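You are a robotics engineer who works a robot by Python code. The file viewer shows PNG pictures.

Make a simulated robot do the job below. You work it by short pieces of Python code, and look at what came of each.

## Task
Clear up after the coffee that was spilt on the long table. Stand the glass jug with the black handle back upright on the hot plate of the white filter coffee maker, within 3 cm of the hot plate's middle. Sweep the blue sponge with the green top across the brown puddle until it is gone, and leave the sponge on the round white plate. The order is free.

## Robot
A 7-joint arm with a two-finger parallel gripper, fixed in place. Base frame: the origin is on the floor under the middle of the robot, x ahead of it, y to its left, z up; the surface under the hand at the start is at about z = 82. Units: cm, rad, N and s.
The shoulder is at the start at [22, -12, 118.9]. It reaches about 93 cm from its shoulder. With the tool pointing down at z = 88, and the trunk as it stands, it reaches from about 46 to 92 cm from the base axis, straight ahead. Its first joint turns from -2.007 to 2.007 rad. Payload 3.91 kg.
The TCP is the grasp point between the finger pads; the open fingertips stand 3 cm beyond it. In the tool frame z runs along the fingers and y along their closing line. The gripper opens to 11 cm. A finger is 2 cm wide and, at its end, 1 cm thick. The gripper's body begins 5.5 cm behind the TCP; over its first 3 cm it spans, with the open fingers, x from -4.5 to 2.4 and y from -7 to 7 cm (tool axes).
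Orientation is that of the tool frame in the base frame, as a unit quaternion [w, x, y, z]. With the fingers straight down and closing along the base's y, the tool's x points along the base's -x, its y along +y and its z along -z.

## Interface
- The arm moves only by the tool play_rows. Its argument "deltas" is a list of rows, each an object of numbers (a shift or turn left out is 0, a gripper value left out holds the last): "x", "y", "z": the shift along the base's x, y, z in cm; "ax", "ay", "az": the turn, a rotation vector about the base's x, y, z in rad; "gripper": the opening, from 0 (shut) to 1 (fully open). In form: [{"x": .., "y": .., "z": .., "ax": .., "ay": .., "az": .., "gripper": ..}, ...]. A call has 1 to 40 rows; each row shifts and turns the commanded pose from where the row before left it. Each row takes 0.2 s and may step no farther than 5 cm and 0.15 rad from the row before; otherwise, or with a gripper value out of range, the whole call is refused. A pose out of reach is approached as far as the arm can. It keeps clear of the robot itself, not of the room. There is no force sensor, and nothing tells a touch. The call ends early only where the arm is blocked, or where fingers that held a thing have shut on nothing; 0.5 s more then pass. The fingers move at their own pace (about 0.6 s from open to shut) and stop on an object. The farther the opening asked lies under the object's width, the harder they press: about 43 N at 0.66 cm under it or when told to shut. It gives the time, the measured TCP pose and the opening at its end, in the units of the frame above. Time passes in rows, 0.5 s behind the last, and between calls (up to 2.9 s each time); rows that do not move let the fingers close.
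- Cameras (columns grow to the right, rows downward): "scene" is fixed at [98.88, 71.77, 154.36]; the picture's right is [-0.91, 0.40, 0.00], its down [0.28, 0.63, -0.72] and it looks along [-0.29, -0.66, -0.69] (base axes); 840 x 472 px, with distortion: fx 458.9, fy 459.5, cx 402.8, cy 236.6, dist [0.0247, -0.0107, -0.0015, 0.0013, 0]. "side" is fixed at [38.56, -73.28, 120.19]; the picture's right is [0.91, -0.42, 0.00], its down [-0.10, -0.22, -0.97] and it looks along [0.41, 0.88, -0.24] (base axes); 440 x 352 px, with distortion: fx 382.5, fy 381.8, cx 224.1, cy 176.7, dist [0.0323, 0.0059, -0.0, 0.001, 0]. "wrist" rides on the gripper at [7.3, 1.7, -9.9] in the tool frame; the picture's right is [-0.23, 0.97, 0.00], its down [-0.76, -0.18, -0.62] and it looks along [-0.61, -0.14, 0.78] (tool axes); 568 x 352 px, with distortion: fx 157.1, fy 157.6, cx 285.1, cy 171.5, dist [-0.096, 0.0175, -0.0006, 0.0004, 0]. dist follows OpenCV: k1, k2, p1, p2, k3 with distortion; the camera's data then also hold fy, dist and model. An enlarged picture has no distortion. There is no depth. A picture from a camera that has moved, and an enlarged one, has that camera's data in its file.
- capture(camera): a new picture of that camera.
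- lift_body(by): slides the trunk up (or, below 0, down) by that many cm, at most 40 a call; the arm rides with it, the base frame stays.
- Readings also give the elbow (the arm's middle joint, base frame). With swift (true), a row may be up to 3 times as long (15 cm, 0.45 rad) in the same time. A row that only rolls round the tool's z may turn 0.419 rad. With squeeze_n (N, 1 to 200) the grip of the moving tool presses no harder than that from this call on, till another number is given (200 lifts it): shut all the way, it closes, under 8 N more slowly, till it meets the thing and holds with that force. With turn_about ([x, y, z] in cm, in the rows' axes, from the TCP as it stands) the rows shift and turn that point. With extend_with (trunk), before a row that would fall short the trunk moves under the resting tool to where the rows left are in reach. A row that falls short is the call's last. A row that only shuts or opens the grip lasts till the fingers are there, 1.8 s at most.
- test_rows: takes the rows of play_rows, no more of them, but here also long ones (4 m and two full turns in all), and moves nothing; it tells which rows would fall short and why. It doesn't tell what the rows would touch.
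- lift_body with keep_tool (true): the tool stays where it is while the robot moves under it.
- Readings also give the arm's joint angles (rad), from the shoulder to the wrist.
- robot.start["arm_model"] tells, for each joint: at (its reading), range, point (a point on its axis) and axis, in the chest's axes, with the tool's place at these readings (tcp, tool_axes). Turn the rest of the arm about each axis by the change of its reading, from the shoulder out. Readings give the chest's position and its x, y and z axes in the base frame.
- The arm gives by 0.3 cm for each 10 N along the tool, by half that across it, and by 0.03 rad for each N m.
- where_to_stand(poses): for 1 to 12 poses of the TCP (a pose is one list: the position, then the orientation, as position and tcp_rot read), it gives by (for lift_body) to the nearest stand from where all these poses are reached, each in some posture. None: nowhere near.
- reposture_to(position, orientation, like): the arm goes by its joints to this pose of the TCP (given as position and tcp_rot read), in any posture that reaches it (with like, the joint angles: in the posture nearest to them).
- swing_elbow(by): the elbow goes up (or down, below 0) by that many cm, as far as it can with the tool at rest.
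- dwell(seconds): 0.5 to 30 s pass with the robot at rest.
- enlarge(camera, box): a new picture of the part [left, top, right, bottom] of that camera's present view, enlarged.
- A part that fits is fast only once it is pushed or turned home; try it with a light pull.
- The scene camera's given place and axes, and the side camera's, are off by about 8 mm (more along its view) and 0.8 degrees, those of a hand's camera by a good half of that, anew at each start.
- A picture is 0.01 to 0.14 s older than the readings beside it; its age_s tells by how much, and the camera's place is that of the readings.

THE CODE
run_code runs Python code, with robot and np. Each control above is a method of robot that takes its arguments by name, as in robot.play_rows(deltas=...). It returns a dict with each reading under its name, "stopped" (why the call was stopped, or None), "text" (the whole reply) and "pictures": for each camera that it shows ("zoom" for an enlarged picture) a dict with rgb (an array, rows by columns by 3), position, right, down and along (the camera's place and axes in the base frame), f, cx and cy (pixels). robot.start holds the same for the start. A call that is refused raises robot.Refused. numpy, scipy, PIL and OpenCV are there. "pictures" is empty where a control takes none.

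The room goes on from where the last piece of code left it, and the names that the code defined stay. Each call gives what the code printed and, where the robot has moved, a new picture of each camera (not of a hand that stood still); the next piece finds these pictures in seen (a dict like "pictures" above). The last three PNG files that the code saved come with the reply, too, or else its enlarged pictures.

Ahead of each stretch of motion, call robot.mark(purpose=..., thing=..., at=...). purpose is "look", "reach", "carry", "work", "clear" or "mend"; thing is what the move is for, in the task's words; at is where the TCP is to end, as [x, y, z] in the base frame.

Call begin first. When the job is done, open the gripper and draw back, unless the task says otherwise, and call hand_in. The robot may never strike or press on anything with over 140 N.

Request:
begin()

```text
The code runs in /workdir/runs/start0.
t: 0.0
position: [66.15, 8.54, 113.92]
tcp_rot: [0.0, 0.0, 1.0, 0.0]
grip_width: 10.99
joint angles: [-0.302, 0.438, 0.176, 1.789, -0.093, 0.922, 0.518]
elbow: [40.54, -5.93, 151.66]
trunk travel left (down, up): [-76.4, 22.6]
chest position: [22.09, -0.02, 118.95]
chest axes: [[1.0, 0.0, -0.001], [0.0, 1.0, 0.0002], [0.001, -0.0002, 1.0]]
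at 0 s; pictures: scene, wrist, side
```

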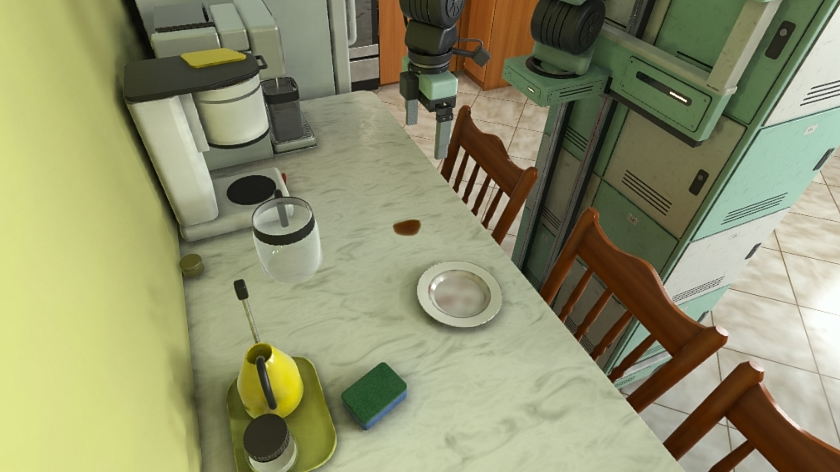

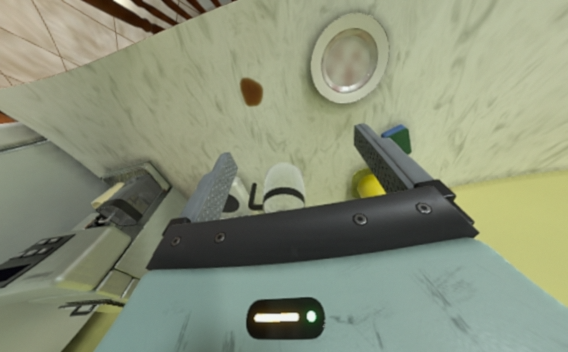

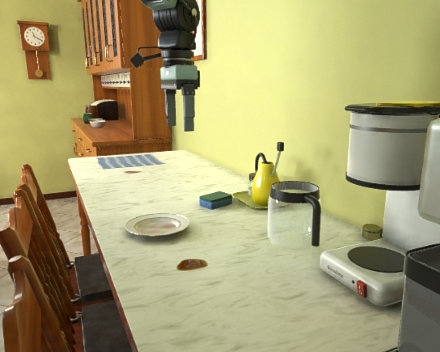

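```python
import cv2, json
from PIL import Image
print(robot.start.keys())
print(robot.start['arm_model'])
for k,v in robot.start['pictures'].items():
    print(k, {a:b for a,b in v.items() if a!='rgb'})
Z={}
def zoom(name,cam,box):
    r=robot.enlarge(camera=cam,box=box)
    p=r['pictures']['zoom']; Z[name]=p
    Image.fromarray(p['rgb']).save(name+'.png')
    print(name,p['rgb'].shape,{a:b for a,b in p.items() if a!='rgb'})
    return p
zoom('sc_jug','scene',[200,150,360,300])
zoom('si_jug','side',[255,165,345,260])
zoom('si_cm','side',[300,90,440,320])
```

```text
dict_keys(['stopped', 'text', 't', 'position', 'tcp_rot', 'grip_width', 'joint angles', 'elbow', 'trunk travel left (down, up)', 'chest position', 'chest axes', 'pictures', 'arm_model'])
{'at': [-0.30142, 0.43773, 0.17663, 1.78984, -0.09303, 0.92223, 0.51766], 'range': [[-1.95477, 1.95477], [-0.31416, 2.70526], [-2.56563, 2.56563], [0.03491, 2.56563], [-2.86234, 2.86234], [-2.00713, 2.00713], [-3.00197, 3.00197]], 'point': [[-0.1, -11.97, -9.95], [-0.11, -11.97, 0.05], [4.51, -10.53, 10.42], [18.34, -5.52, 33.04], [28.0, -0.42, 29.52], [43.94, 8.66, 15.63], [43.95, 8.67, 8.63]], 'axis': [[0.001, -0.0002, -1.0], [-0.2969, 0.9549, -0.0005], [0.4039, 0.126, 0.9061], [-0.4443, 0.8928, 0.0738], [0.6928, 0.3947, -0.6035], [-0.4951, 0.8688, -0.0002], [0.0006, 0.0002, -1.0]], 'slides': [False, False, False, False, False, False, False], 'tcp': [43.96, 8.67, -4.87], 'tool_axes': [[-1.0, -0.0003, -0.0006], [-0.0003, 1.0, 0.0002], [0.0006, 0.0002, -1.0]]}
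scene {'position': array([ 98.88,  71.77, 154.36]), 'right': array([-0.9148,  0.4038,  0.    ]), 'down': array([ 0.2787,  0.6313, -0.7238]), 'along': array([-0.2923, -0.6621, -0.6901]), 'f': 458.9, 'cx': 402.8, 'cy': 236.6, 'fy': 459.5, 'dist': array([ 0.0247, -0.0107, -0.0015,  0.0013,  0.    ]), 'model': 'radial', 'age_s': 0.049}
wrist {'position': array([ 58.84,  10.24, 123.75]), 'right': array([ 0.2257,  0.9742, -0.0011]), 'down': array([ 0.7632, -0.1761,  0.6216]), 'along': array([ 0.6054, -0.1412, -0.7833]), 'f': 157.1, 'cx': 285.1, 'cy': 171.5, 'fy': 157.6, 'dist': array([-0.096 ,  0.0175, -0.0006,  0.0004,  0.    ]), 'model': 'radial', 'age_s': 0.041}
side {'position': array([ 38.56, -73.28, 120.19]), 'right': array([ 0.9079, -0.4192,  0.    ]), 'down': array([-0.0993, -0.2152, -0.9715]), 'along': array([ 0.4072,  0.882 , -0.237 ]), 'f': 382.5, 'cx': 224.1, 'cy': 176.7, 'fy': 381.8, 'dist': array([ 0.0323,  0.0059, -0.    ,  0.001 ,  0.    ]), 'model': 'radial', 'age_s': 0.049}
sc_jug (475, 840, 3) {'position': array([ 98.88,  71.77, 154.36]), 'right': array([-0.9148,  0.4038,  0.    ]), 'down': array([ 0.2787,  0.6313, -0.7238]), 'along': array([-0.2923, -0.6621, -0.6901]), 'f': 1454.8, 'cx': 808.3, 'cy': 273.6, 'age_s': 0.049}
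si_jug (351, 440, 3) {'position': array([ 38.56, -73.28, 120.19]), 'right': array([ 0.9079, -0.4192,  0.    ]), 'down': array([-0.0993, -0.2152, -0.9715]), 'along': array([ 0.4072,  0.882 , -0.237 ]), 'f': 1412.5, 'cx': -59.2, 'cy': 43.1, 'age_s': 0.049}
si_cm (351, 440, 3) {'position': array([ 38.56, -73.28, 120.19]), 'right': array([ 0.9079, -0.4192,  0.    ]), 'down': array([-0.0993, -0.2152, -0.9715]), 'along': array([ 0.4072,  0.882 , -0.237 ]), 'f': 585.3, 'cx': 99.4, 'cy': 132.4, 'age_s': 0.049}
at 0 s; pictures: sc_jug.png, si_jug.png, si_cm.png
```

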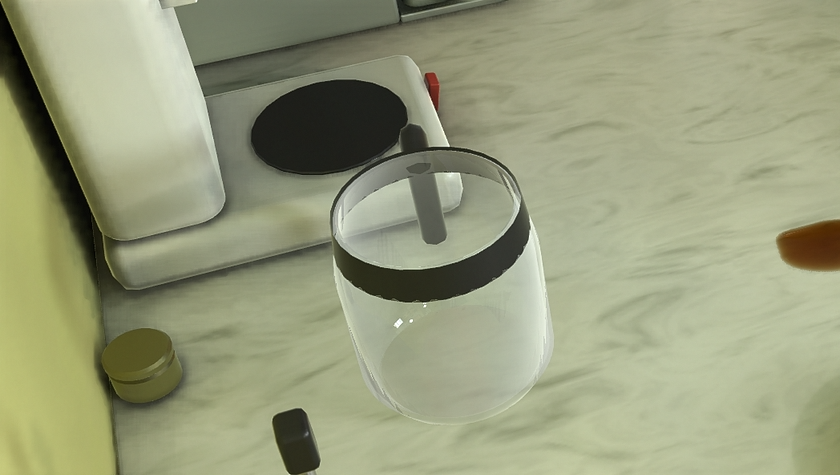

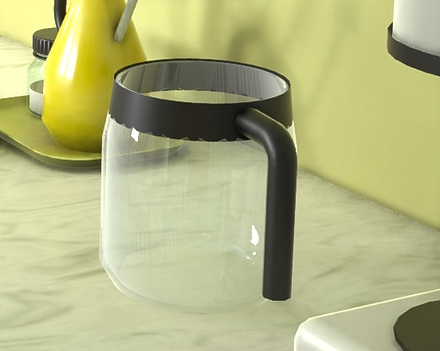

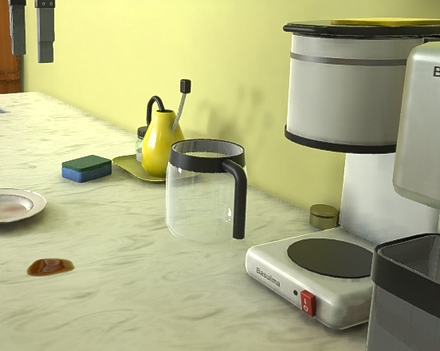

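```python
zoom('sc_cm','scene',[110,30,330,250])
zoom('sc_sp','scene',[330,350,420,440])
zoom('sc_pl','scene',[380,205,520,335])
```

```text
sc_cm (475, 840, 3) {'position': array([ 98.88,  71.77, 154.36]), 'right': array([-0.9148,  0.4038,  0.    ]), 'down': array([ 0.2787,  0.6313, -0.7238]), 'along': array([-0.2923, -0.6621, -0.6901]), 'f': 996.6, 'cx': 814.8, 'cy': 445.0, 'age_s': 0.049}
sc_sp (475, 840, 3) {'position': array([ 98.88,  71.77, 154.36]), 'right': array([-0.9148,  0.4038,  0.    ]), 'down': array([ 0.2787,  0.6313, -0.7238]), 'along': array([-0.2923, -0.6621, -0.6901]), 'f': 2433.5, 'cx': 567.5, 'cy': -600.4, 'age_s': 0.049}
sc_pl (475, 840, 3) {'position': array([ 98.88,  71.77, 154.36]), 'right': array([-0.9148,  0.4038,  0.    ]), 'down': array([ 0.2787,  0.6313, -0.7238]), 'along': array([-0.2923, -0.6621, -0.6901]), 'f': 1678.2, 'cx': 247.8, 'cy': 115.2, 'age_s': 0.049}
at 0 s; pictures: sc_cm.png, sc_sp.png, sc_pl.png
```

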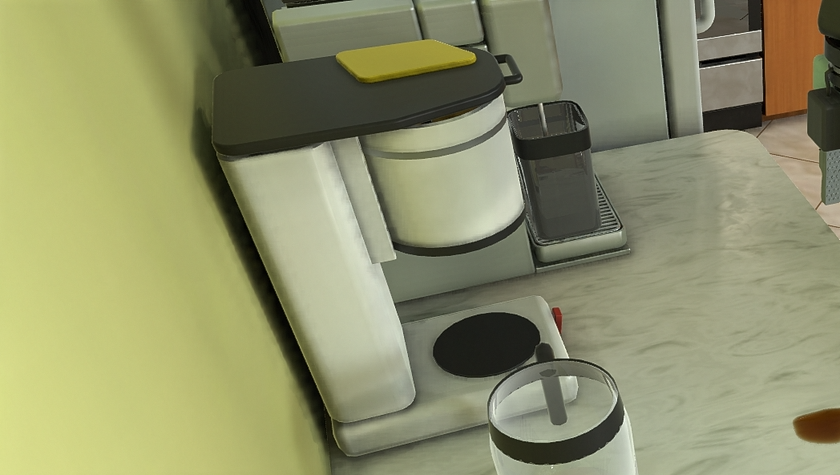

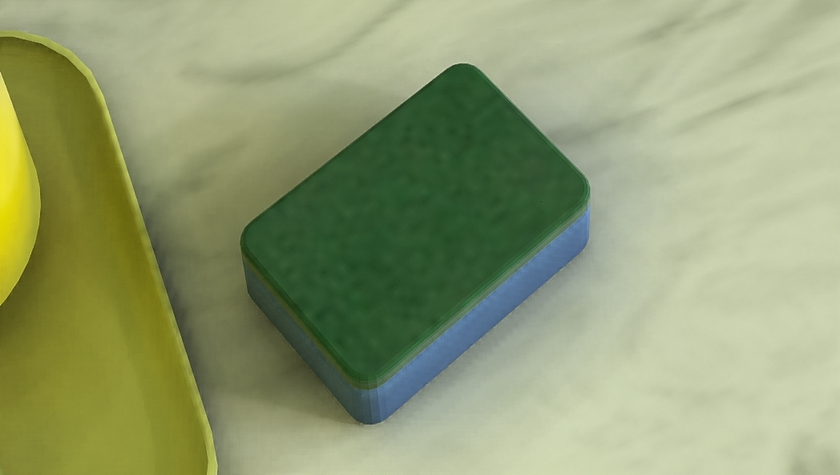

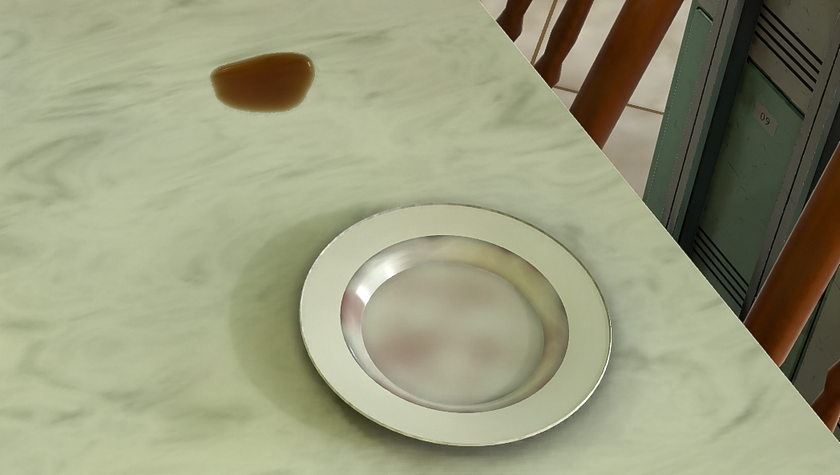

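```python
zoom('si_sp','side',[185,180,245,220])
zoom('si_pl','side',[115,200,215,280])
zoom('si_hp','side',[315,230,425,315])
```

```text
si_sp (351, 440, 3) {'position': array([ 38.56, -73.28, 120.19]), 'right': array([ 0.9079, -0.4192,  0.    ]), 'down': array([-0.0993, -0.2152, -0.9715]), 'along': array([ 0.4072,  0.882 , -0.237 ]), 'f': 2805.8, 'cx': 286.7, 'cy': 4.0, 'age_s': 0.049}
si_pl (351, 440, 3) {'position': array([ 38.56, -73.28, 120.19]), 'right': array([ 0.9079, -0.4192,  0.    ]), 'down': array([-0.0993, -0.2152, -0.9715]), 'along': array([ 0.4072,  0.882 , -0.237 ]), 'f': 1677.3, 'cx': 478.7, 'cy': -102.3, 'age_s': 0.049}
si_hp (351, 440, 3) {'position': array([ 38.56, -73.28, 120.19]), 'right': array([ 0.9079, -0.4192,  0.    ]), 'down': array([-0.0993, -0.2152, -0.9715]), 'along': array([ 0.4072,  0.882 , -0.237 ]), 'f': 1552.0, 'cx': -366.1, 'cy': -211.1, 'age_s': 0.049}
at 0 s; pictures: si_sp.png, si_pl.png, si_hp.png
```

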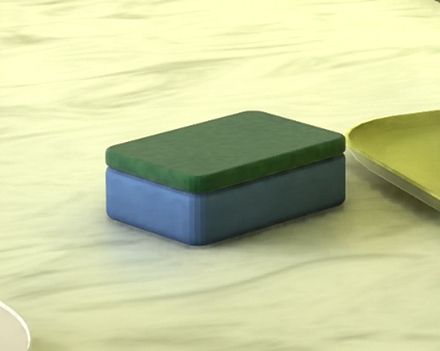

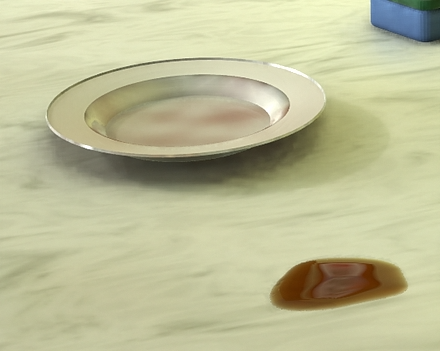

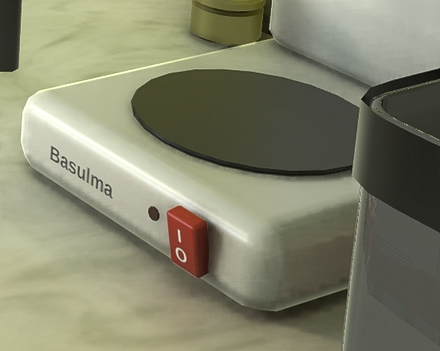

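```python
zoom('sc_gr','scene',[380,30,500,170])
zoom('si_gr','side',[125,35,225,140])
zoom('wr_0','wrist',[200,0,420,230])
```

```text
sc_gr (475, 840, 3) {'position': array([ 98.88,  71.77, 154.36]), 'right': array([-0.9148,  0.4038,  0.    ]), 'down': array([ 0.2787,  0.6313, -0.7238]), 'along': array([-0.2923, -0.6621, -0.6901]), 'f': 1570.1, 'cx': 293.2, 'cy': 701.3, 'age_s': 0.049}
si_gr (351, 440, 3) {'position': array([ 38.56, -73.28, 120.19]), 'right': array([ 0.9079, -0.4192,  0.    ]), 'down': array([-0.0993, -0.2152, -0.9715]), 'along': array([ 0.4072,  0.882 , -0.237 ]), 'f': 1281.9, 'cx': 384.2, 'cy': 473.5, 'age_s': 0.049}
wr_0 (351, 568, 3) {'position': array([ 58.84,  10.24, 123.75]), 'right': array([ 0.2257,  0.9742, -0.0011]), 'down': array([ 0.7632, -0.1761,  0.6216]), 'along': array([ 0.6054, -0.1412, -0.7833]), 'f': 212.6, 'cx': 244.7, 'cy': 265.0, 'age_s': 0.041}
at 0 s; pictures: sc_gr.png, si_gr.png, wr_0.png
```

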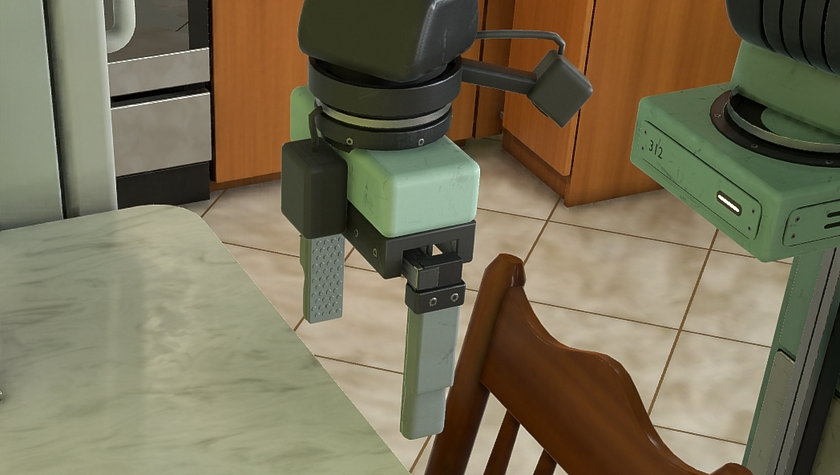

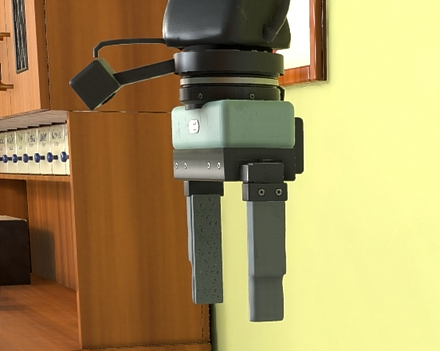

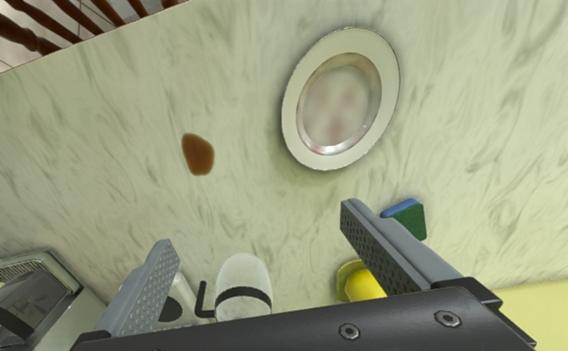

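```python
zoom('si_far','side',[95,145,170,185])
P0=robot.start['pictures']
def ray(p,u,v):
    if 'dist' in p:
        K=np.array([[p['f'],0,p['cx']],[0,p.get('fy',p['f']),p['cy']],[0,0,1.]])
        x,y=cv2.undistortPointsIter(np.array([[[u,v]]],float),K,np.array(p['dist'],float),None,None,(3,100,1e-9))[0,0]
    else:
        x=(u-p['cx'])/p['f']; y=(v-p['cy'])/p['f']
    d=x*np.array(p['right'])+y*np.array(p['down'])+np.array(p['along'])
    return np.array(p['position'],float), d/np.linalg.norm(d)
def onz(p,u,v,z):
    o,d=ray(p,u,v); return o+d*(z-o[2])/d[2]
def proj(p,X):
    X=np.atleast_2d(X)-np.array(p['position'])
    c=np.stack([X@np.array(p['right']),X@np.array(p['down']),X@np.array(p['along'])],1)
    x=c[:,0]/c[:,2]; y=c[:,1]/c[:,2]
    if 'dist' in p:
        k1,k2,p1,p2,k3=p['dist']; r2=x*x+y*y; s=1+k1*r2+k2*r2*r2+k3*r2**3
        x,y=x*s+2*p1*x*y+p2*(r2+2*x*x), y*s+p1*(r2+2*y*y)+2*p2*x*y
    return np.stack([p['f']*x+p['cx'],p.get('fy',p['f'])*y+p['cy']],1)
def tri(*obs):
    A=np.zeros((3,3));b=np.zeros(3);R=[]
    for p,u,v in obs:
        o,d=ray(p,u,v);M=np.eye(3)-np.outer(d,d);A+=M;b+=M@o;R.append((o,M))
    X=np.linalg.solve(A,b)
    return X,[round(float(np.linalg.norm(M@(X-o))),2) for o,M in R]
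np.set_printoptions(precision=2,suppress=True)
print('puddle',tri((Z['sc_pl'],263,83),(Z['si_pl'],338,284),(Z['wr_0'],198,154)))
print(onz(Z['sc_pl'],263,83,82),onz(Z['si_pl'],338,284,82),onz(Z['wr_0'],198,154,82))
print('finger+y',tri((Z['sc_gr'],423,434),(Z['si_gr'],208,303)))
print('finger-y',tri((Z['sc_gr'],324,320),(Z['si_gr'],266,321)))
for n in ['sc_gr','si_gr','wr_0']:
    print(n,proj(Z[n],[[66.15,8.54+6,110.92],[66.15,8.54-6,110.92]]))
print('handle end',tri((Z['sc_jug'],434,238),(Z['si_jug'],277,297),(Z['wr_0'],203,282)))
print('hot plate',tri((Z['sc_jug'],329,126),(Z['si_hp'],260,120)))
print('rim',tri((Z['sc_jug'],427,207),(Z['si_jug'],202,79)))
print('sponge top',tri((Z['sc_sp'],415,217),(Z['si_sp'],226,141)))
print('plate',tri((Z['sc_pl'],455,322),(Z['si_pl'],187,105),(Z['wr_0'],339,102)))
print('far',onz(P0['side'],132,172,82))
```

```text
si_far (351, 440, 3) {'position': array([ 38.56, -73.28, 120.19]), 'right': array([ 0.9079, -0.4192,  0.    ]), 'down': array([-0.0993, -0.2152, -0.9715]), 'along': array([ 0.4072,  0.882 , -0.237 ]), 'f': 2254.3, 'cx': 758.7, 'cy': 244.4, 'age_s': 0.049}
puddle (array([65.12, -0.15, 81.27]), [0.88, 0.55, 0.37])
[66.14  0.02 82.  ] [64.1  -1.37 82.  ] [64.77  0.32 82.  ]
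finger+y (array([ 65.92,  14.46, 110.25]), [0.57, 0.57])
finger-y (array([ 66.02,   2.73, 110.34]), [0.5, 0.5])
sc_gr [[431.72 421.3 ]
 [329.73 308.05]]
si_gr [[218.26 295.33]
 [276.69 313.07]]
wr_0 [[334.43 216.66]
 [164.96 250.79]]
handle end (array([91.94, -8.46, 84.61]), [0.65, 0.63, 0.24])
hot plate (array([ 96.47, -22.38,  86.41]), [0.43, 0.43])
rim (array([92.66,  1.38, 95.9 ]), [0.55, 0.55])
sponge top (array([87.41, 36.65, 84.61]), [0.99, 0.99])
plate (array([63.61, 23.4 , 82.96]), [1.41, 0.35, 1.07])
far [70.81 93.94 82.  ]
at 0 s; pictures: si_far.png
```

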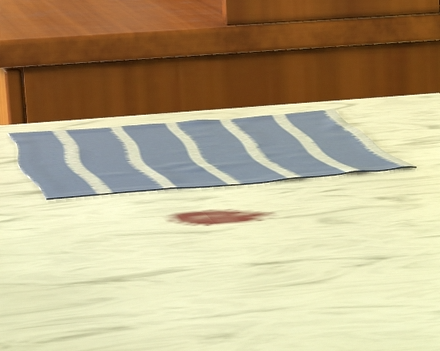

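```python
zoom('sc_h','scene',[245,180,325,255])
zoom('si_h','side',[285,185,335,250])
zoom('wr_h','wrist',[235,155,315,220])
```

```text
sc_h (475, 840, 3) {'position': array([ 98.88,  71.77, 154.36]), 'right': array([-0.91,  0.4 ,  0.  ]), 'down': array([ 0.28,  0.63, -0.72]), 'along': array([-0.29, -0.66, -0.69]), 'f': 2909.5, 'cx': 1166.0, 'cy': 357.5, 'age_s': 0.049}
si_h (351, 440, 3) {'position': array([ 38.56, -73.28, 120.19]), 'right': array([ 0.91, -0.42,  0.  ]), 'down': array([-0.1 , -0.22, -0.97]), 'along': array([ 0.41,  0.88, -0.24]), 'f': 2064.4, 'cx': -242.0, 'cy': -44.9, 'age_s': 0.049}
wr_h (351, 568, 3) {'position': array([ 58.84,  10.24, 123.75]), 'right': array([ 0.23,  0.97, -0.  ]), 'down': array([ 0.76, -0.18,  0.62]), 'along': array([ 0.61, -0.14, -0.78]), 'f': 835.8, 'cx': 339.3, 'cy': 88.4, 'age_s': 0.041}
at 0 s; pictures: sc_h.png, si_h.png, wr_h.png
```

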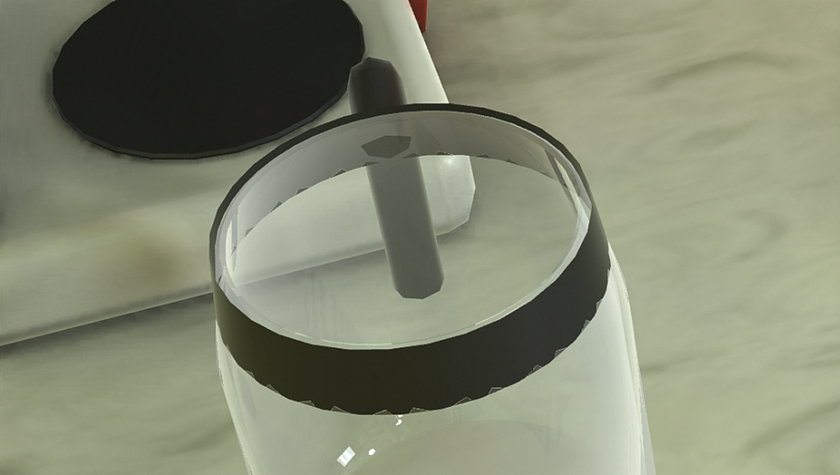

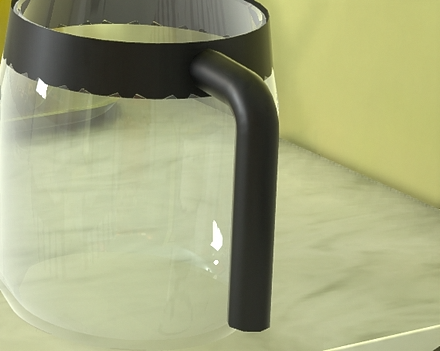

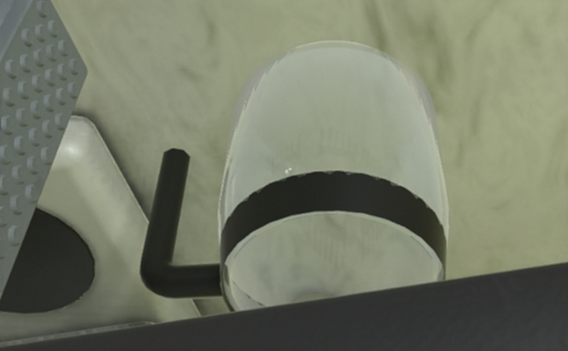

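```python
zoom('sc_f','scene',[390,88,470,166])
zoom('si_f','side',[150,78,210,136])
zoom('wr_f','wrist',[150,110,470,260])
```

```text
sc_f (475, 840, 3) {'position': array([ 98.88,  71.77, 154.36]), 'right': array([-0.91,  0.4 ,  0.  ]), 'down': array([ 0.28,  0.63, -0.72]), 'along': array([-0.29, -0.66, -0.69]), 'f': 2810.2, 'cx': 253.8, 'cy': 905.4, 'age_s': 0.049}
si_f (351, 440, 3) {'position': array([ 38.56, -73.28, 120.19]), 'right': array([ 0.91, -0.42,  0.  ]), 'down': array([-0.1 , -0.22, -0.97]), 'along': array([ 0.41,  0.88, -0.24]), 'f': 2314.2, 'cx': 486.4, 'cy': 596.9, 'age_s': 0.049}
wr_f (351, 568, 3) {'position': array([ 58.84,  10.24, 123.75]), 'right': array([ 0.23,  0.97, -0.  ]), 'down': array([ 0.76, -0.18,  0.62]), 'along': array([ 0.61, -0.14, -0.78]), 'f': 247.1, 'cx': 235.2, 'cy': 150.4, 'age_s': 0.041}
at 0 s; pictures: sc_f.png, si_f.png, wr_f.png
```

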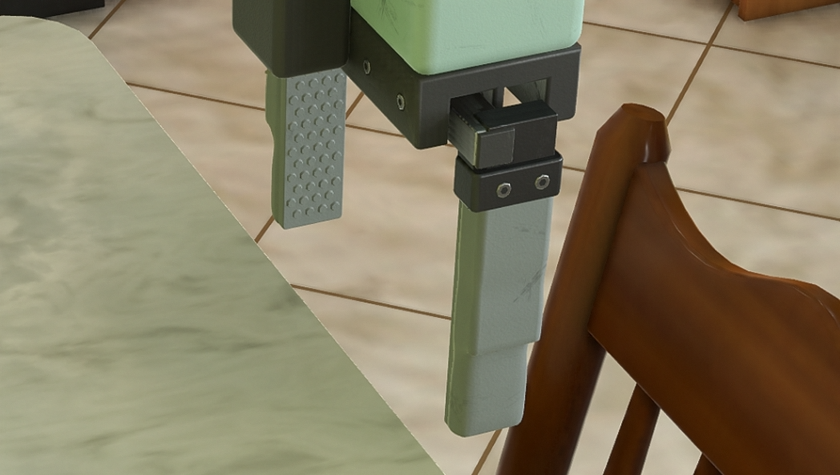

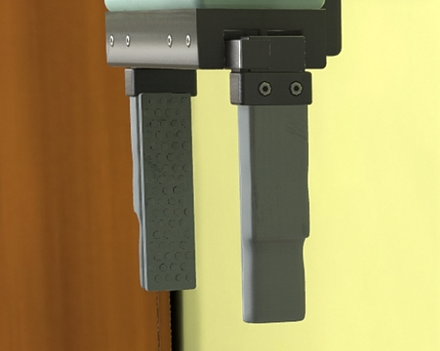

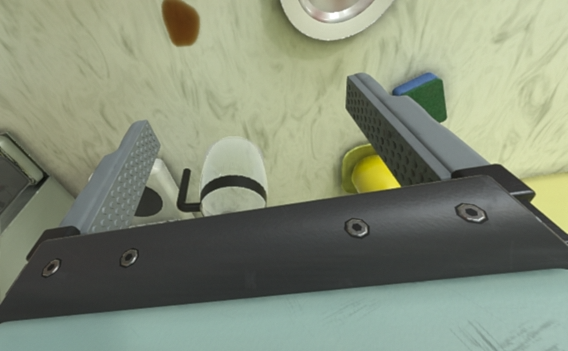

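```python
from scipy.optimize import least_squares
from scipy.spatial.transform import Rotation as Rot
def camof(n): return {'sc':'scene','si':'side','wr':'wrist'}[n[:2]]
def corr(p,c):
    # c: 3 shift + 3 rotvec, in the camera's own axes
    R=np.stack([p['right'],p['down'],p['along']],1).astype(float)
    U,_,Vt=np.linalg.svd(R);R=U@Vt
    R2=R@Rot.from_rotvec(c[3:]).as_matrix()
    q=dict(p);q['position']=np.array(p['position'])+R@c[:3];q['right'],q['down'],q['along']=R2.T
    return q
T0=np.array([66.15,8.54,113.92])
def ft(x,y): return T0+np.array([x,y,-3])
known=[('sc_f',284,229,ft(1,-5.5)),('sc_f',341,217,ft(-1,-5.5)),('sc_f',461,438,ft(1,6.5)),('sc_f',523,424,ft(-1,6.5)),
('si_f',146,291,ft(-1,5.5)),('si_f',196,289,ft(1,5.5)),('si_f',250,323,ft(-1,-6.5)),('si_f',305,320,ft(1,-6.5)),
('wr_f',347,77,ft(-1,5.5)),('wr_f',346,108,ft(1,5.5)),('wr_f',147,120,ft(-1,-5.5)),('wr_f',160,146,ft(1,-5.5))]
for n,u,v,X in known: print(n,(u,v),proj(Z[n],X)[0])
def centroid(n,fn):
    im=Z[n]['rgb'].astype(int);m=fn(im).astype(np.uint8)
    k,l,s,c=cv2.connectedComponentsWithStats(m)
    return l,s,c
def puddle(n,seed):
    im=Z[n]['rgb'].astype(int)
    m=((im[...,0]-im[...,1])>4).astype(np.uint8)
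    m=cv2.morphologyEx(m,cv2.MORPH_CLOSE,np.ones((5,5),np.uint8))
    cs,_=cv2.findContours(m,cv2.RETR_EXTERNAL,cv2.CHAIN_APPROX_NONE)
    for c in cs:
        if cv2.pointPolygonTest(c,seed,False)>0:
            M=cv2.moments(c);return c[:,0,:],(M['m10']/M['m00'],M['m01']/M['m00'])
PU={n:puddle(n,s) for n,s in [('sc_pl',(263,83)),('si_pl',(338,284)),('wr_0',(198,154))]}
for n in PU: print(n,PU[n][1],PU[n][0].min(0),PU[n][0].max(0))
pts={'puddle':[(n,)+PU[n][1] for n in PU],
 'hend':[('sc_h',417,283),('si_h',249,325),('wr_h',176,156)],
 'hknee':[('sc_h',374,84),('si_h',257,112),('wr_h',156,277)],
}
circ={'rim':[('sc_h',[(209,250),(222,203),(260,160),(320,123),(420,103),(480,107),(540,127),(580,160),(593,200),(575,252),(520,303),(450,337),(370,349),(300,340),(245,314)]),
             ('si_jug',[(114,76),(130,65),(165,59),(200,58),(245,63),(280,73),(290,84),(275,97),(240,102),(200,102),(160,98),(125,88)]),
             ('wr_h',[(222,266),(245,237),(285,217),(330,211),(380,221),(420,243),(443,270)])],
 'hot':[('sc_jug',[(251,133),(262,110),(295,89),(345,79),(385,86),(407,108),(397,142),(360,164),(310,172),(270,163)]),
        ('si_hp',[(132,103),(145,83),(180,72),(230,69),(290,77),(340,93),(145,129),(190,154),(250,168),(310,171),(350,166)]),
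        ('wr_h',[(40,208),(70,224),(94,260),(85,292),(55,309),(15,312)])],
 'plate':[('sc_pl',[(300,310),(315,262),(365,219),(440,203),(520,219),(585,266),(612,335),(590,397),(540,433),(470,447),(390,429),(325,378)]),
          ('si_pl',[(46,115),(62,90),(120,67),(200,57),(270,62),(315,80),(326,100),(305,128),(250,148),(170,158),(100,152),(58,135)]),
          ('wr_0',[(355,27),(385,38),(400,75),(390,122),(360,160),(325,171),(295,158),(281,120),(292,72),(320,39)])]}
th=np.linspace(0,2*np.pi,361)
def circ_pts(c): return np.stack([c[0]+c[3]*np.cos(th),c[1]+c[3]*np.sin(th),np.full_like(th,c[2])],1)
def polydist(poly,q):
    a=poly[:-1];d=poly[1:]-a;out=[]
    for p_ in np.array(q,float):
        t=np.clip(((p_-a)*d).sum(1)/np.maximum((d*d).sum(1),1e-12),0,1);e=p_-(a+t[:,None]*d);n=np.linalg.norm(e,axis=1);i=n.argmin()
        out.append(n[i]*np.sign(d[i,0]*e[i,1]-d[i,1]*e[i,0]))
    return np.array(out)
def rrect(cx,cy,z,ang,L,W,r):
    o=[]
    for k,(sx,sy) in enumerate([(1,1),(-1,1),(-1,-1),(1,-1)]):
        for t in np.linspace(k*np.pi/2,(k+1)*np.pi/2,8): o.append([sx*(L/2-r)+r*np.cos(t),sy*(W/2-r)+r*np.sin(t)])
    o=np.array(o+o[:1]);c,s=np.cos(ang),np.sin(ang)
    return np.stack([cx+c*o[:,0]-s*o[:,1],cy+s*o[:,0]+c*o[:,1],np.full(len(o),z)],1)
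sp_top=[('sc_sp',[(250,222),(350,143),(445,69),(462,63),(480,70),(530,120),(585,177),(575,213),(480,292),(390,369),(345,367),(300,317),(246,255)]),
        ('si_sp',[(110,146),(170,130),(240,111),(270,113),(335,131),(320,146),(260,162),(215,174),(180,173),(120,157)])]
sp_bot=[('sc_sp',[(580,252),(490,330),(390,416),(370,424),(352,417),(300,358),(251,299)]),
        ('si_sp',[(110,218),(150,232),(190,245),(215,242),(280,223),(340,205)])]
edge=[('sc_pl',[(480,0),(600,148),(700,272),(840,445)]),('wr_0',[(0,73),(100,35),(188,1)])]
Z['si_0']=P0['side'];Z['sc_0']=P0['scene']
edge.append(('si_0',[(78,190),(100,254),(133,350)]))
X0={'scene':np.zeros(6),'side':np.zeros(6),'wrist':np.zeros(6),'puddle':np.array([65,0,82.]),'hend':np.array([92,-8.5,85.]),'hknee':np.array([92,-8.5,94.]),
 'rim':np.array([92.6,1.4,96,5.6]),'hot':np.array([96.5,-22.4,86.5,6]),'plate':np.array([63.6,23.4,84,8.5]),'sponge':np.array([87.4,36.6,85,0.5,9.5,6.5,0.7]),'table':np.array([82.]),'edge':np.array([51.,0.])}
def pack(D): return np.concatenate([D[k] for k in X0])
def unpack(x):
    D={};i=0
    for k in X0: n=len(X0[k]);D[k]=x[i:i+n];i+=n
    return D
def sig(n): return max(1.0,Z[n]['f']/ (1200 if n[:2]!='wr' else 400))
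def res(x,det=False):
    D=unpack(x);R={}
    C={}
    def cam(n):
        if n not in C:C[n]=corr(Z[n],D[camof(n)])
        return C[n]
    for k,s in [('scene',1),('side',1),('wrist',.55)]:
        R['pr'+k]=D[k]/(s*np.array([.6,.6,1.0,.01,.01,.01]))
    R['known']=np.concatenate([(proj(cam(n),X)[0]-(u,v))/(1.5*sig(n)) for n,u,v,X in known])
    for k,o in pts.items(): R[k]=np.concatenate([(proj(cam(n),D[k])[0]-(u,v))/sig(n)/(3 if k=='hknee' else 1) for n,u,v in o])
    for k,o in circ.items(): R[k]=np.concatenate([polydist(proj(cam(n),circ_pts(D[k])),q)/sig(n) for n,q in o])
    s=D['sponge'];zt=D['table'][0]
    R['sptop']=np.concatenate([polydist(proj(cam(n),rrect(*s)),q)/sig(n) for n,q in sp_top])
    R['spbot']=np.concatenate([polydist(proj(cam(n),rrect(s[0],s[1],zt+0.05,*s[3:])),q)/sig(n) for n,q in sp_bot])
    ys=np.linspace(-40,70,40);E=np.stack([D['edge'][0]+D['edge'][1]*ys,ys,np.full(40,zt)],1)
    R['edge']=np.concatenate([polydist(proj(cam(n),E),q)/sig(n)/3 for n,q in edge])
    R['pz']=np.array([(D['puddle'][2]-zt-0.05)/0.05,(zt-82)/0.5])
    return R if det else np.concatenate(list(R.values()))
def fit():
    global D
    r=least_squares(res,pack(X0),loss='soft_l1',x_scale='jac')
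    D=unpack(r.x);S=unpack(np.sqrt(np.diag(np.linalg.pinv(r.jac.T@r.jac))))
    with np.printoptions(precision=3):
        for k in D: print(k,D[k],'+-',S[k])
    print({k:round(float(np.sqrt((v**2).mean())),2) for k,v in res(r.x,True).items()})
fit()
def CC(n): return corr(Z[n],D[camof(n)])
```

```text
sc_f (284, 229) [296.02 216.08]
sc_f (341, 217) [355.98 202.45]
sc_f (461, 438) [477.66 421.94]
sc_f (523, 424) [542.4  405.35]
si_f (146, 291) [166.07 277.53]
si_f (196, 289) [215.19 275.34]
si_f (250, 323) [269.91 310.21]
si_f (305, 320) [324.45 307.39]
wr_f (347, 77) [330.46  79.45]
wr_f (346, 108) [330.2  111.29]
wr_f (147, 120) [142.64 119.  ]
wr_f (160, 146) [156.54 144.8 ]
sc_pl (264.35322352291166, 81.81377119375668) [210  52] [314 112]
si_pl (336.0770112861367, 283.52676685376304) [270 258] [407 311]
wr_0 (197.2367692558215, 153.95815013841394) [181 133] [213 175]
scene [ 0.495 -0.307  0.095  0.001  0.003 -0.018] +- [0.321 0.278 0.521 0.003 0.004 0.004]
side [ 0.209 -0.527  0.791 -0.     0.004  0.005] +- [0.328 0.206 0.572 0.002 0.004 0.003]
wrist [-0.439 -0.073  0.699  0.001 -0.006  0.004] +- [0.103 0.074 0.1   0.003 0.005 0.004]
puddle [64.994 -0.252 82.096] +- [0.12  0.165 0.206]
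hend [91.552 -8.639 84.941] +- [0.2   0.216 0.213]
hknee [91.628 -8.282 94.189] +- [0.25  0.285 0.228]
rim [92.451  1.26  96.158  5.687] +- [0.178 0.162 0.134 0.042]
hot [ 96.131 -21.955  86.768   5.729] +- [0.232 0.277 0.216 0.048]
plate [63.912 22.783 83.934  8.468] +- [0.106 0.15  0.191 0.055]
sponge [ 87.1    36.525  85.11    0.333   9.349   6.366 114.126] +- [0.204 0.212 0.195 0.007 0.079 0.069 0.   ]
table [82.044] +- [0.207]
edge [48.317  0.003] +- [0.202 0.007]
{'prscene': 0.86, 'prside': 0.57, 'prwrist': 0.92, 'known': 0.6, 'puddle': 0.74, 'hend': 0.35, 'hknee': 0.14, 'rim': 0.56, 'hot': 0.84, 'plate': 0.66, 'sptop': 0.59, 'spbot': 0.94, 'edge': 0.69, 'pz': 0.07}
at 0 s; pictures: none, as the robot has not moved
```

```python
_res=res
def res(x,det=False):
    R=_res(x,True);R['r']=np.array([(unpack(x)['sponge'][6]-0.7)/0.1])
    return R if det else np.concatenate(list(R.values()))
fit()
zoom('si_fil','side',[335,90,440,200])
zoom('sc_fil','scene',[170,40,330,165])
zoom('wr_cm','wrist',[60,140,260,330])
```

```text
scene [ 0.512 -0.304  0.11   0.001  0.003 -0.018] +- [0.321 0.278 0.522 0.003 0.004 0.004]
side [ 0.201 -0.521  0.797 -0.     0.004  0.005] +- [0.327 0.206 0.572 0.002 0.004 0.003]
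wrist [-0.438 -0.074  0.7    0.    -0.006  0.004] +- [0.103 0.074 0.1   0.003 0.005 0.004]
puddle [64.996 -0.256 82.101] +- [0.12  0.165 0.206]
hend [91.552 -8.64  84.947] +- [0.2   0.216 0.213]
hknee [91.627 -8.282 94.193] +- [0.25  0.285 0.228]
rim [92.45   1.259 96.162  5.687] +- [0.178 0.162 0.134 0.042]
hot [ 96.131 -21.957  86.773   5.729] +- [0.232 0.277 0.216 0.048]
plate [63.915 22.778 83.938  8.467] +- [0.106 0.15  0.191 0.055]
sponge [87.096 36.514 85.122  0.338  9.345  6.392  0.749] +- [0.204 0.212 0.195 0.007 0.078 0.066 0.09 ]
table [82.049] +- [0.207]
edge [48.323  0.003] +- [0.202 0.007]
{'prscene': 0.86, 'prside': 0.57, 'prwrist': 0.92, 'known': 0.6, 'puddle': 0.74, 'hend': 0.35, 'hknee': 0.14, 'rim': 0.55, 'hot': 0.84, 'plate': 0.66, 'sptop': 0.31, 'spbot': 0.31, 'edge': 0.69, 'pz': 0.08, 'r': 0.49}
si_fil (351, 440, 3) {'position': array([ 38.56, -73.28, 120.19]), 'right': array([ 0.91, -0.42,  0.  ]), 'down': array([-0.1 , -0.22, -0.97]), 'along': array([ 0.41,  0.88, -0.24]), 'f': 1222.6, 'cx': -271.4, 'cy': 276.2, 'age_s': 0.049}
sc_fil (475, 840, 3) {'position': array([ 98.88,  71.77, 154.36]), 'right': array([-0.91,  0.4 ,  0.  ]), 'down': array([ 0.28,  0.63, -0.72]), 'along': array([-0.29, -0.66, -0.69]), 'f': 1754.2, 'cx': 1001.4, 'cy': 745.6, 'age_s': 0.049}
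wr_cm (351, 568, 3) {'position': array([ 58.84,  10.24, 123.75]), 'right': array([ 0.23,  0.97, -0.  ]), 'down': array([ 0.76, -0.18,  0.62]), 'along': array([ 0.61, -0.14, -0.78]), 'f': 253.8, 'cx': 514.1, 'cy': 57.8, 'age_s': 0.041}
at 0 s; pictures: si_fil.png, sc_fil.png, wr_cm.png
```

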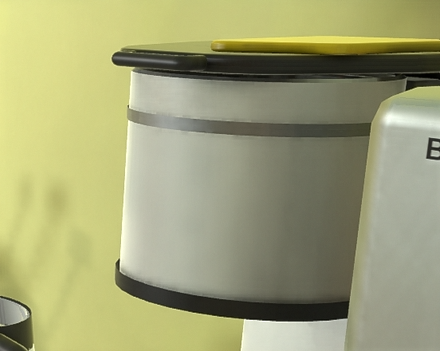

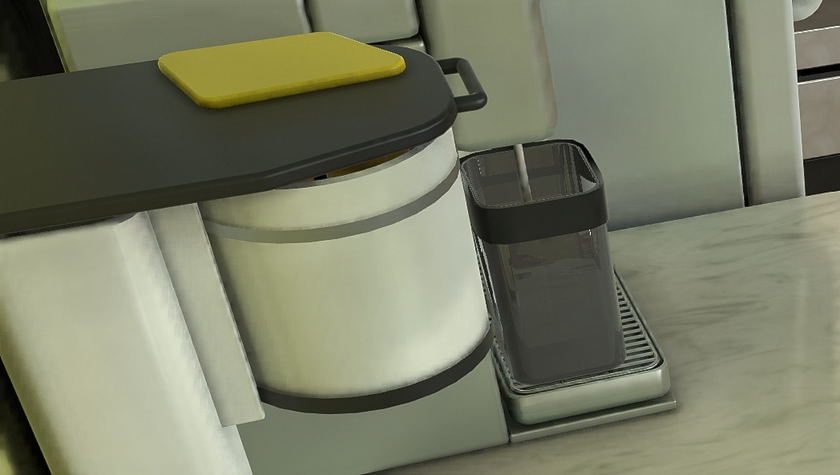

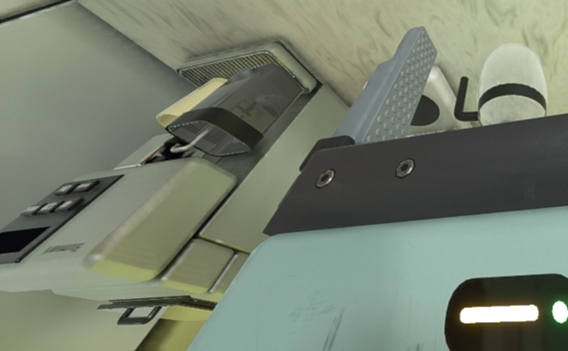

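```python
def fitcirc(obs,c0):
    r=least_squares(lambda c:np.concatenate([polydist(proj(CC(n),circ_pts(c)),q)/sig(n) for n,q in obs]),c0)
    return r.x,np.sqrt((r.fun**2).mean())
print('filter bottom',fitcirc([('si_fil',[(115,281),(135,298),(180,311),(240,319),(300,320),(345,317)]),('sc_fil',[(268,404),(300,412),(350,414),(400,405),(450,385),(485,355)])],[96,-22,104,7]))
print('jug bottom',fitcirc([('si_jug',[(120,290),(150,304),(200,311),(250,306)]),('sc_jug',[(385,405),(420,421),(460,423),(500,410),(530,387)]),('wr_h',[(290,50),(330,41),(370,47)])],[92.4,1.3,82,5.5]))
# body radius from silhouettes
def dist_axis(n,u,v,c):
    o,d=ray(CC(n),u,v);t=((c[:2]-o[:2])@d[:2])/(d[:2]@d[:2]);X=o+t*d;return np.linalg.norm(X[:2]-c[:2]).round(2),X[2].round(1)
for a in [('si_jug',99,250),('si_jug',101,200),('si_jug',103,140),('si_jug',296,150),('sc_jug',553,335),('sc_jug',543,270),('sc_jug',337,295),('sc_jug',357,365),('wr_h',238,105),('wr_h',433,100),('wr_h',220,200),('wr_h',448,200)]: print(a,dist_axis(*a,D['rim']))
for a in [('si_h',229,320),('si_h',271,320),('sc_h',388,265),('sc_h',439,260)]: print(a,dist_axis(*a,D['hend']))
print('base corners',[onz(CC('sc_jug'),u,v,86.3) for u,v in [(408,56),(460,175),(125,262),(225,205),(207,98)]])
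print('switch',tri((CC('sc_jug'),431,76),(CC('si_hp'),185,213)))
print('lid handle',tri((CC('sc_fil'),481,98),(CC('si_fil'),118,59)),tri((CC('sc_fil'),463,63),(CC('si_fil'),165,61)))
print('milk box',tri((CC('sc_fil'),603,187),(CC('si_hp'),365,98)),[onz(CC('sc_fil'),u,v,82) for u,v in [(677,407),(511,443),(370,473)]])
print('pitcher top',tri((CC('sc_0'),260,352),(CC('si_0'),266,163)),'rod top',tri((CC('sc_0'),240,285),(CC('si_0'),280,144)))
print('tray edge',[onz(CC('sc_sp'),u,v,83.5) for u,v in [(100,90),(215,460)]])
pp=np.array([onz(CC('sc_pl'),u,v,82.1) for u,v in PU['sc_pl'][0]]);print('puddle',pp.min(0),pp.max(0))
print('plate inner',fitcirc([('sc_pl',[(340,315),(365,263),(440,235),(520,257),(569,330),(540,390),(470,412),(390,392)]),('si_pl',[(85,118),(120,88),(200,74),(270,84),(290,102),(250,134),(170,147),(110,139)])],[64,22.8,83.7,6]))
print('plate floor',fitcirc([('sc_pl',[(362,325),(385,281),(440,262),(505,281),(545,340),(520,390),(460,405),(400,390)]),('si_pl',[(107,128),(135,107),(200,95),(255,104),(270,120)])],[64,22.8,82.5,5]))
def Rtool(heading,pitch):
    # heading: azimuth of the fingers; pitch: below the horizontal (deg)
    return Rot.from_euler('z',heading,degrees=True)*Rot.from_euler('y',90+pitch,degrees=True)
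def quat(R): x,y,z,w=R.as_quat();return [w,x,y,z]
def Rq(q): return Rot.from_quat([q[1],q[2],q[3],q[0]])
cur={'p':T0.copy(),'R':Rq([0,0,1,0]),'g':1.0}
def delta(p0,R0,p1,R1,g=None):
    d=np.array(p1)-p0;a=(R1*R0.inv()).as_rotvec()
    r=dict(x=float(d[0]),y=float(d[1]),z=float(d[2]),ax=float(a[0]),ay=float(a[1]),az=float(a[2]))
    if g is not None:r['gripper']=float(np.clip(g,0,1))
    return r
def test(poses):
    p,R=cur['p'],cur['R'];rows=[]
    for p1,R1 in poses: rows.append(delta(p,R,p1,R1));p,R=np.array(p1,float),R1
    return robot.test_rows(deltas=rows)['text']
for pit in [90,60,55,50,45]:
    R=Rtool(19.4,pit)
    print(pit,test([([86,36,90],R),([86,36,85],R)]))
    print(robot.where_to_stand(poses=[[86,36,85]+quat(R)])['text'])
```

```text
filter bottom (array([ 96.24, -21.74, 102.46,   7.01]), np.float64(0.47367196152613966))
jug bottom (array([92.54,  1.12, 82.38,  5.79]), np.float64(0.6306175827537291))
('si_jug', 99, 250) (np.float64(6.4), np.float64(83.9))
('si_jug', 101, 200) (np.float64(6.35), np.float64(87.5))
('si_jug', 103, 140) (np.float64(6.31), np.float64(91.8))
('si_jug', 296, 150) (np.float64(6.27), np.float64(91.8))
('sc_jug', 553, 335) (np.float64(6.33), np.float64(83.3))
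('sc_jug', 543, 270) (np.float64(6.32), np.float64(89.4))
('sc_jug', 337, 295) (np.float64(6.44), np.float64(90.9))
('sc_jug', 357, 365) (np.float64(6.47), np.float64(84.5))
('wr_h', 238, 105) (np.float64(6.08), np.float64(82.9))
('wr_h', 433, 100) (np.float64(6.36), np.float64(82.3))
('wr_h', 220, 200) (np.float64(6.25), np.float64(91.2))
('wr_h', 448, 200) (np.float64(6.45), np.float64(91.0))
('si_h', 229, 320) (np.float64(0.83), np.float64(85.1))
('si_h', 271, 320) (np.float64(0.86), np.float64(85.3))
('sc_h', 388, 265) (np.float64(0.87), np.float64(86.1))
('sc_h', 439, 260) (np.float64(0.87), np.float64(85.8))
base corners [array([ 88.83, -29.22,  86.3 ]), array([ 88.48, -12.99,  86.3 ]), array([111.59, -12.44,  86.3 ]), array([104.61, -15.97,  86.3 ]), array([104.28, -29.44,  86.3 ])]
switch (array([ 87.61, -26.4 ,  85.86]), [0.07, 0.07])
lid handle (array([ 87.57, -19.73, 116.07]), [0.01, 0.01]) (array([ 87.62, -23.35, 116.32]), [0.21, 0.21])
milk box (array([ 78.23, -41.87,  99.65]), [0.15, 0.15]) [array([ 75.25, -40.93,  82.  ]), array([ 87.69, -40.79,  82.  ]), array([ 97.7 , -40.74,  82.  ])]
pitcher top (array([101.93,  29.98,  95.83]), [0.16, 0.16]) rod top (array([102.1 ,  22.68, 102.93]), [0.11, 0.11])
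tray edge [array([94.8 , 27.69, 83.5 ]), array([94.92, 40.62, 83.5 ])]
puddle [61.47 -2.78 82.1 ] [68.49  2.67 82.1 ]
plate inner (array([63.93, 22.77, 83.64,  6.2 ]), np.float64(0.27792701035753065))
plate floor (array([63.91, 22.77, 82.59,  5.01]), np.float64(0.6209996036175606))
90 would fall short: row 1, 2 (row 1: the arm is stretched; short by 9.9 cm and 0.07 rad; no clear posture reaches the last pose from here; with extend_with the robot looks for a place from which the rows are in reach)
by: None
60 every row is in reach
by: None
55 every row is in reach
by: None
50 every row is in reach
by: -10.0
45 every row is in reach
by: -20.0
at 0 s; pictures: scene, wrist, side
```

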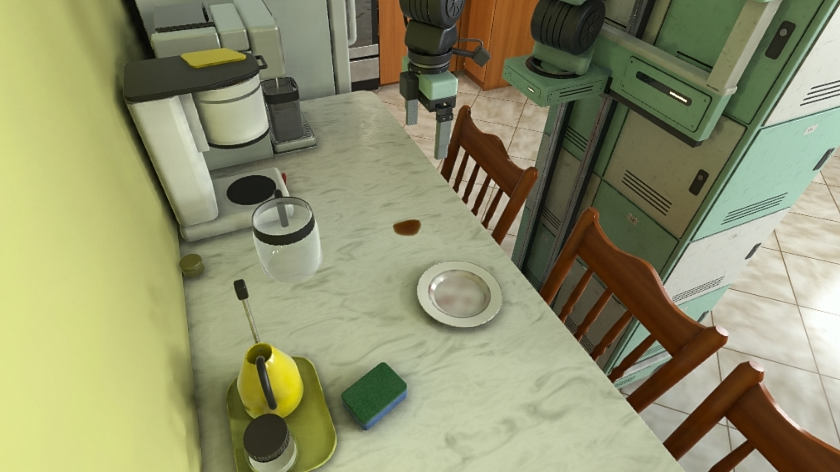

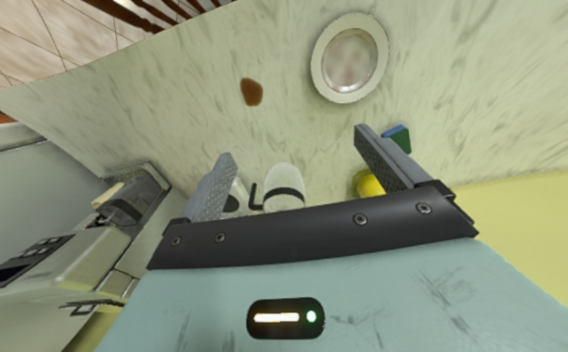

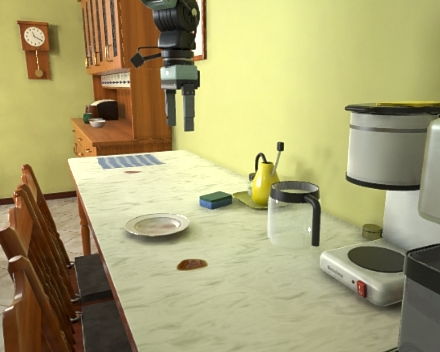

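```python
from scipy.interpolate import BSpline
from scipy.spatial.transform import Slerp
def plan(ctrl,R1=None,g1=None,vmax=3.5,wmax=0.11,rot_span=(0,1),g_span=(0,1),nmin=3,deg=2):
    """smooth path from the commanded pose by the control points to the last one, eased at both ends"""
    P=np.array([cur['p']]+[np.array(c,float) for c in ctrl]);k=min(deg,len(P)-1)
    kn=np.r_[np.zeros(k),np.linspace(0,1,len(P)-k+1),np.ones(k)]
    Q=BSpline(kn,P,k)(np.linspace(0,1,600));s=np.r_[0,np.cumsum(np.linalg.norm(np.diff(Q,axis=0),axis=1))];L=max(s[-1],1e-9);s/=L
    R0=cur['R'];R1=R0 if R1 is None else R1;sl=Slerp([0,1],Rot.concatenate([R0,R1]))
    def span(u,sp): return float(np.clip((u-sp[0])/(sp[1]-sp[0]),0,1))
    for n in range(nmin,41):
        tt=(np.arange(n)+.5)/n;v=np.sin(np.pi/2*np.minimum(1,np.minimum(tt/.25,(1-tt)/.35)));U=np.cumsum(v)/v.sum()
        rows=[];poses=[];p,R=cur['p'],R0;ok=True
        for u in U:
            q=np.array([np.interp(u,s,Q[:,i]) for i in range(3)]);Rn=sl(span(u,rot_span))
            g=None if g1 is None else cur['g']+(g1-cur['g'])*span(u,g_span)
            rows.append(delta(p,R,q,Rn,g));poses.append((q,Rn,g))
            if np.linalg.norm(q-p)>vmax or (Rn*R.inv()).magnitude()>wmax: ok=False;break
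            p,R=q,Rn
        if ok: return rows,poses
    raise ValueError('too long')
LOG=[]
def play(rows,**kw):
    r=robot.play_rows(deltas=rows,**kw)
    for d in rows:
        cur['p']=cur['p']+np.array([d.get(a,0) for a in 'xyz']);cur['R']=Rot.from_rotvec([d.get(a,0) for a in('ax','ay','az')])*cur['R']
        if 'gripper' in d:cur['g']=d['gripper']
    print(len(rows),'rows; stopped:',r['stopped']);print(r['text'])
    print('cmd',cur['p'],'err',np.array(r['position'])-cur['p'],'rot err deg',np.degrees((Rq(r['tcp_rot'])*cur['R'].inv()).as_rotvec()))
    LOG.append(r);return r
for u,v in [(465,107),(531,170),(590,212),(720,333)]:
    o,d=ray(CC('sc_0'),u,v);print([o+d*(x-o[0])/d[0] for x in (40,43,46)])
Z['wr_00']=P0['wrist']
zoom('si_ch','side',[0,150,140,352])
sp=D['sponge'];hd=np.degrees(sp[3]);Rs=Rtool(hd,50);ud=np.array([np.cos(sp[3]),np.sin(sp[3]),0])
Gs=np.array([sp[0],sp[1],85.85])-1.2*ud
rows,poses=plan([Gs-4*ud+[0,0,12],Gs],Rs,rot_span=(0,.8))
print(Gs,len(rows));print(np.array([p[0] for p in poses]));print(robot.test_rows(deltas=rows)['text'])
```

```text
[array([ 40.  , -21.55,  97.25]), array([ 43.  , -16.75, 100.19]), array([ 46.  , -11.95, 103.14])]
[array([40.  ,  7.89, 96.99]), array([43.  , 11.17, 99.95]), array([ 46.  ,  14.46, 102.91])]
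[array([40.  , 25.88, 99.37]), array([ 43.  ,  28.24, 102.2 ]), array([ 46.  ,  30.6 , 105.04])]
[array([40.  , 54.26, 98.79]), array([ 43.  ,  55.16, 101.65]), array([ 46.  ,  56.06, 104.52])]
si_ch (351, 440, 3) {'position': array([ 38.56, -73.28, 120.19]), 'right': array([ 0.91, -0.42,  0.  ]), 'down': array([-0.1 , -0.22, -0.97]), 'along': array([ 0.41,  0.88, -0.24]), 'f': 668.0, 'cx': 388.5, 'cy': 46.5, 'age_s': 0.049}
[85.96 36.12 85.85] 17
[[ 66.44   9.01 113.63]
 [ 67.26  10.35 112.8 ]
 [ 68.51  12.37 111.51]
 [ 70.01  14.78 109.92]
 [ 71.57  17.25 108.22]
 [ 73.13  19.68 106.46]
 [ 74.68  22.07 104.63]
 [ 76.23  24.39 102.72]
 [ 77.77  26.65 100.72]
 [ 79.3   28.8   98.62]
 [ 80.81  30.84  96.37]
 [ 82.27  32.69  93.98]
 [ 83.59  34.2   91.57]
 [ 84.65  35.24  89.32]
 [ 85.4   35.83  87.48]
 [ 85.83  36.06  86.27]
 [ 85.96  36.12  85.85]]
every row is in reach
at 0 s; pictures: scene, wrist, side, si_ch.png
```

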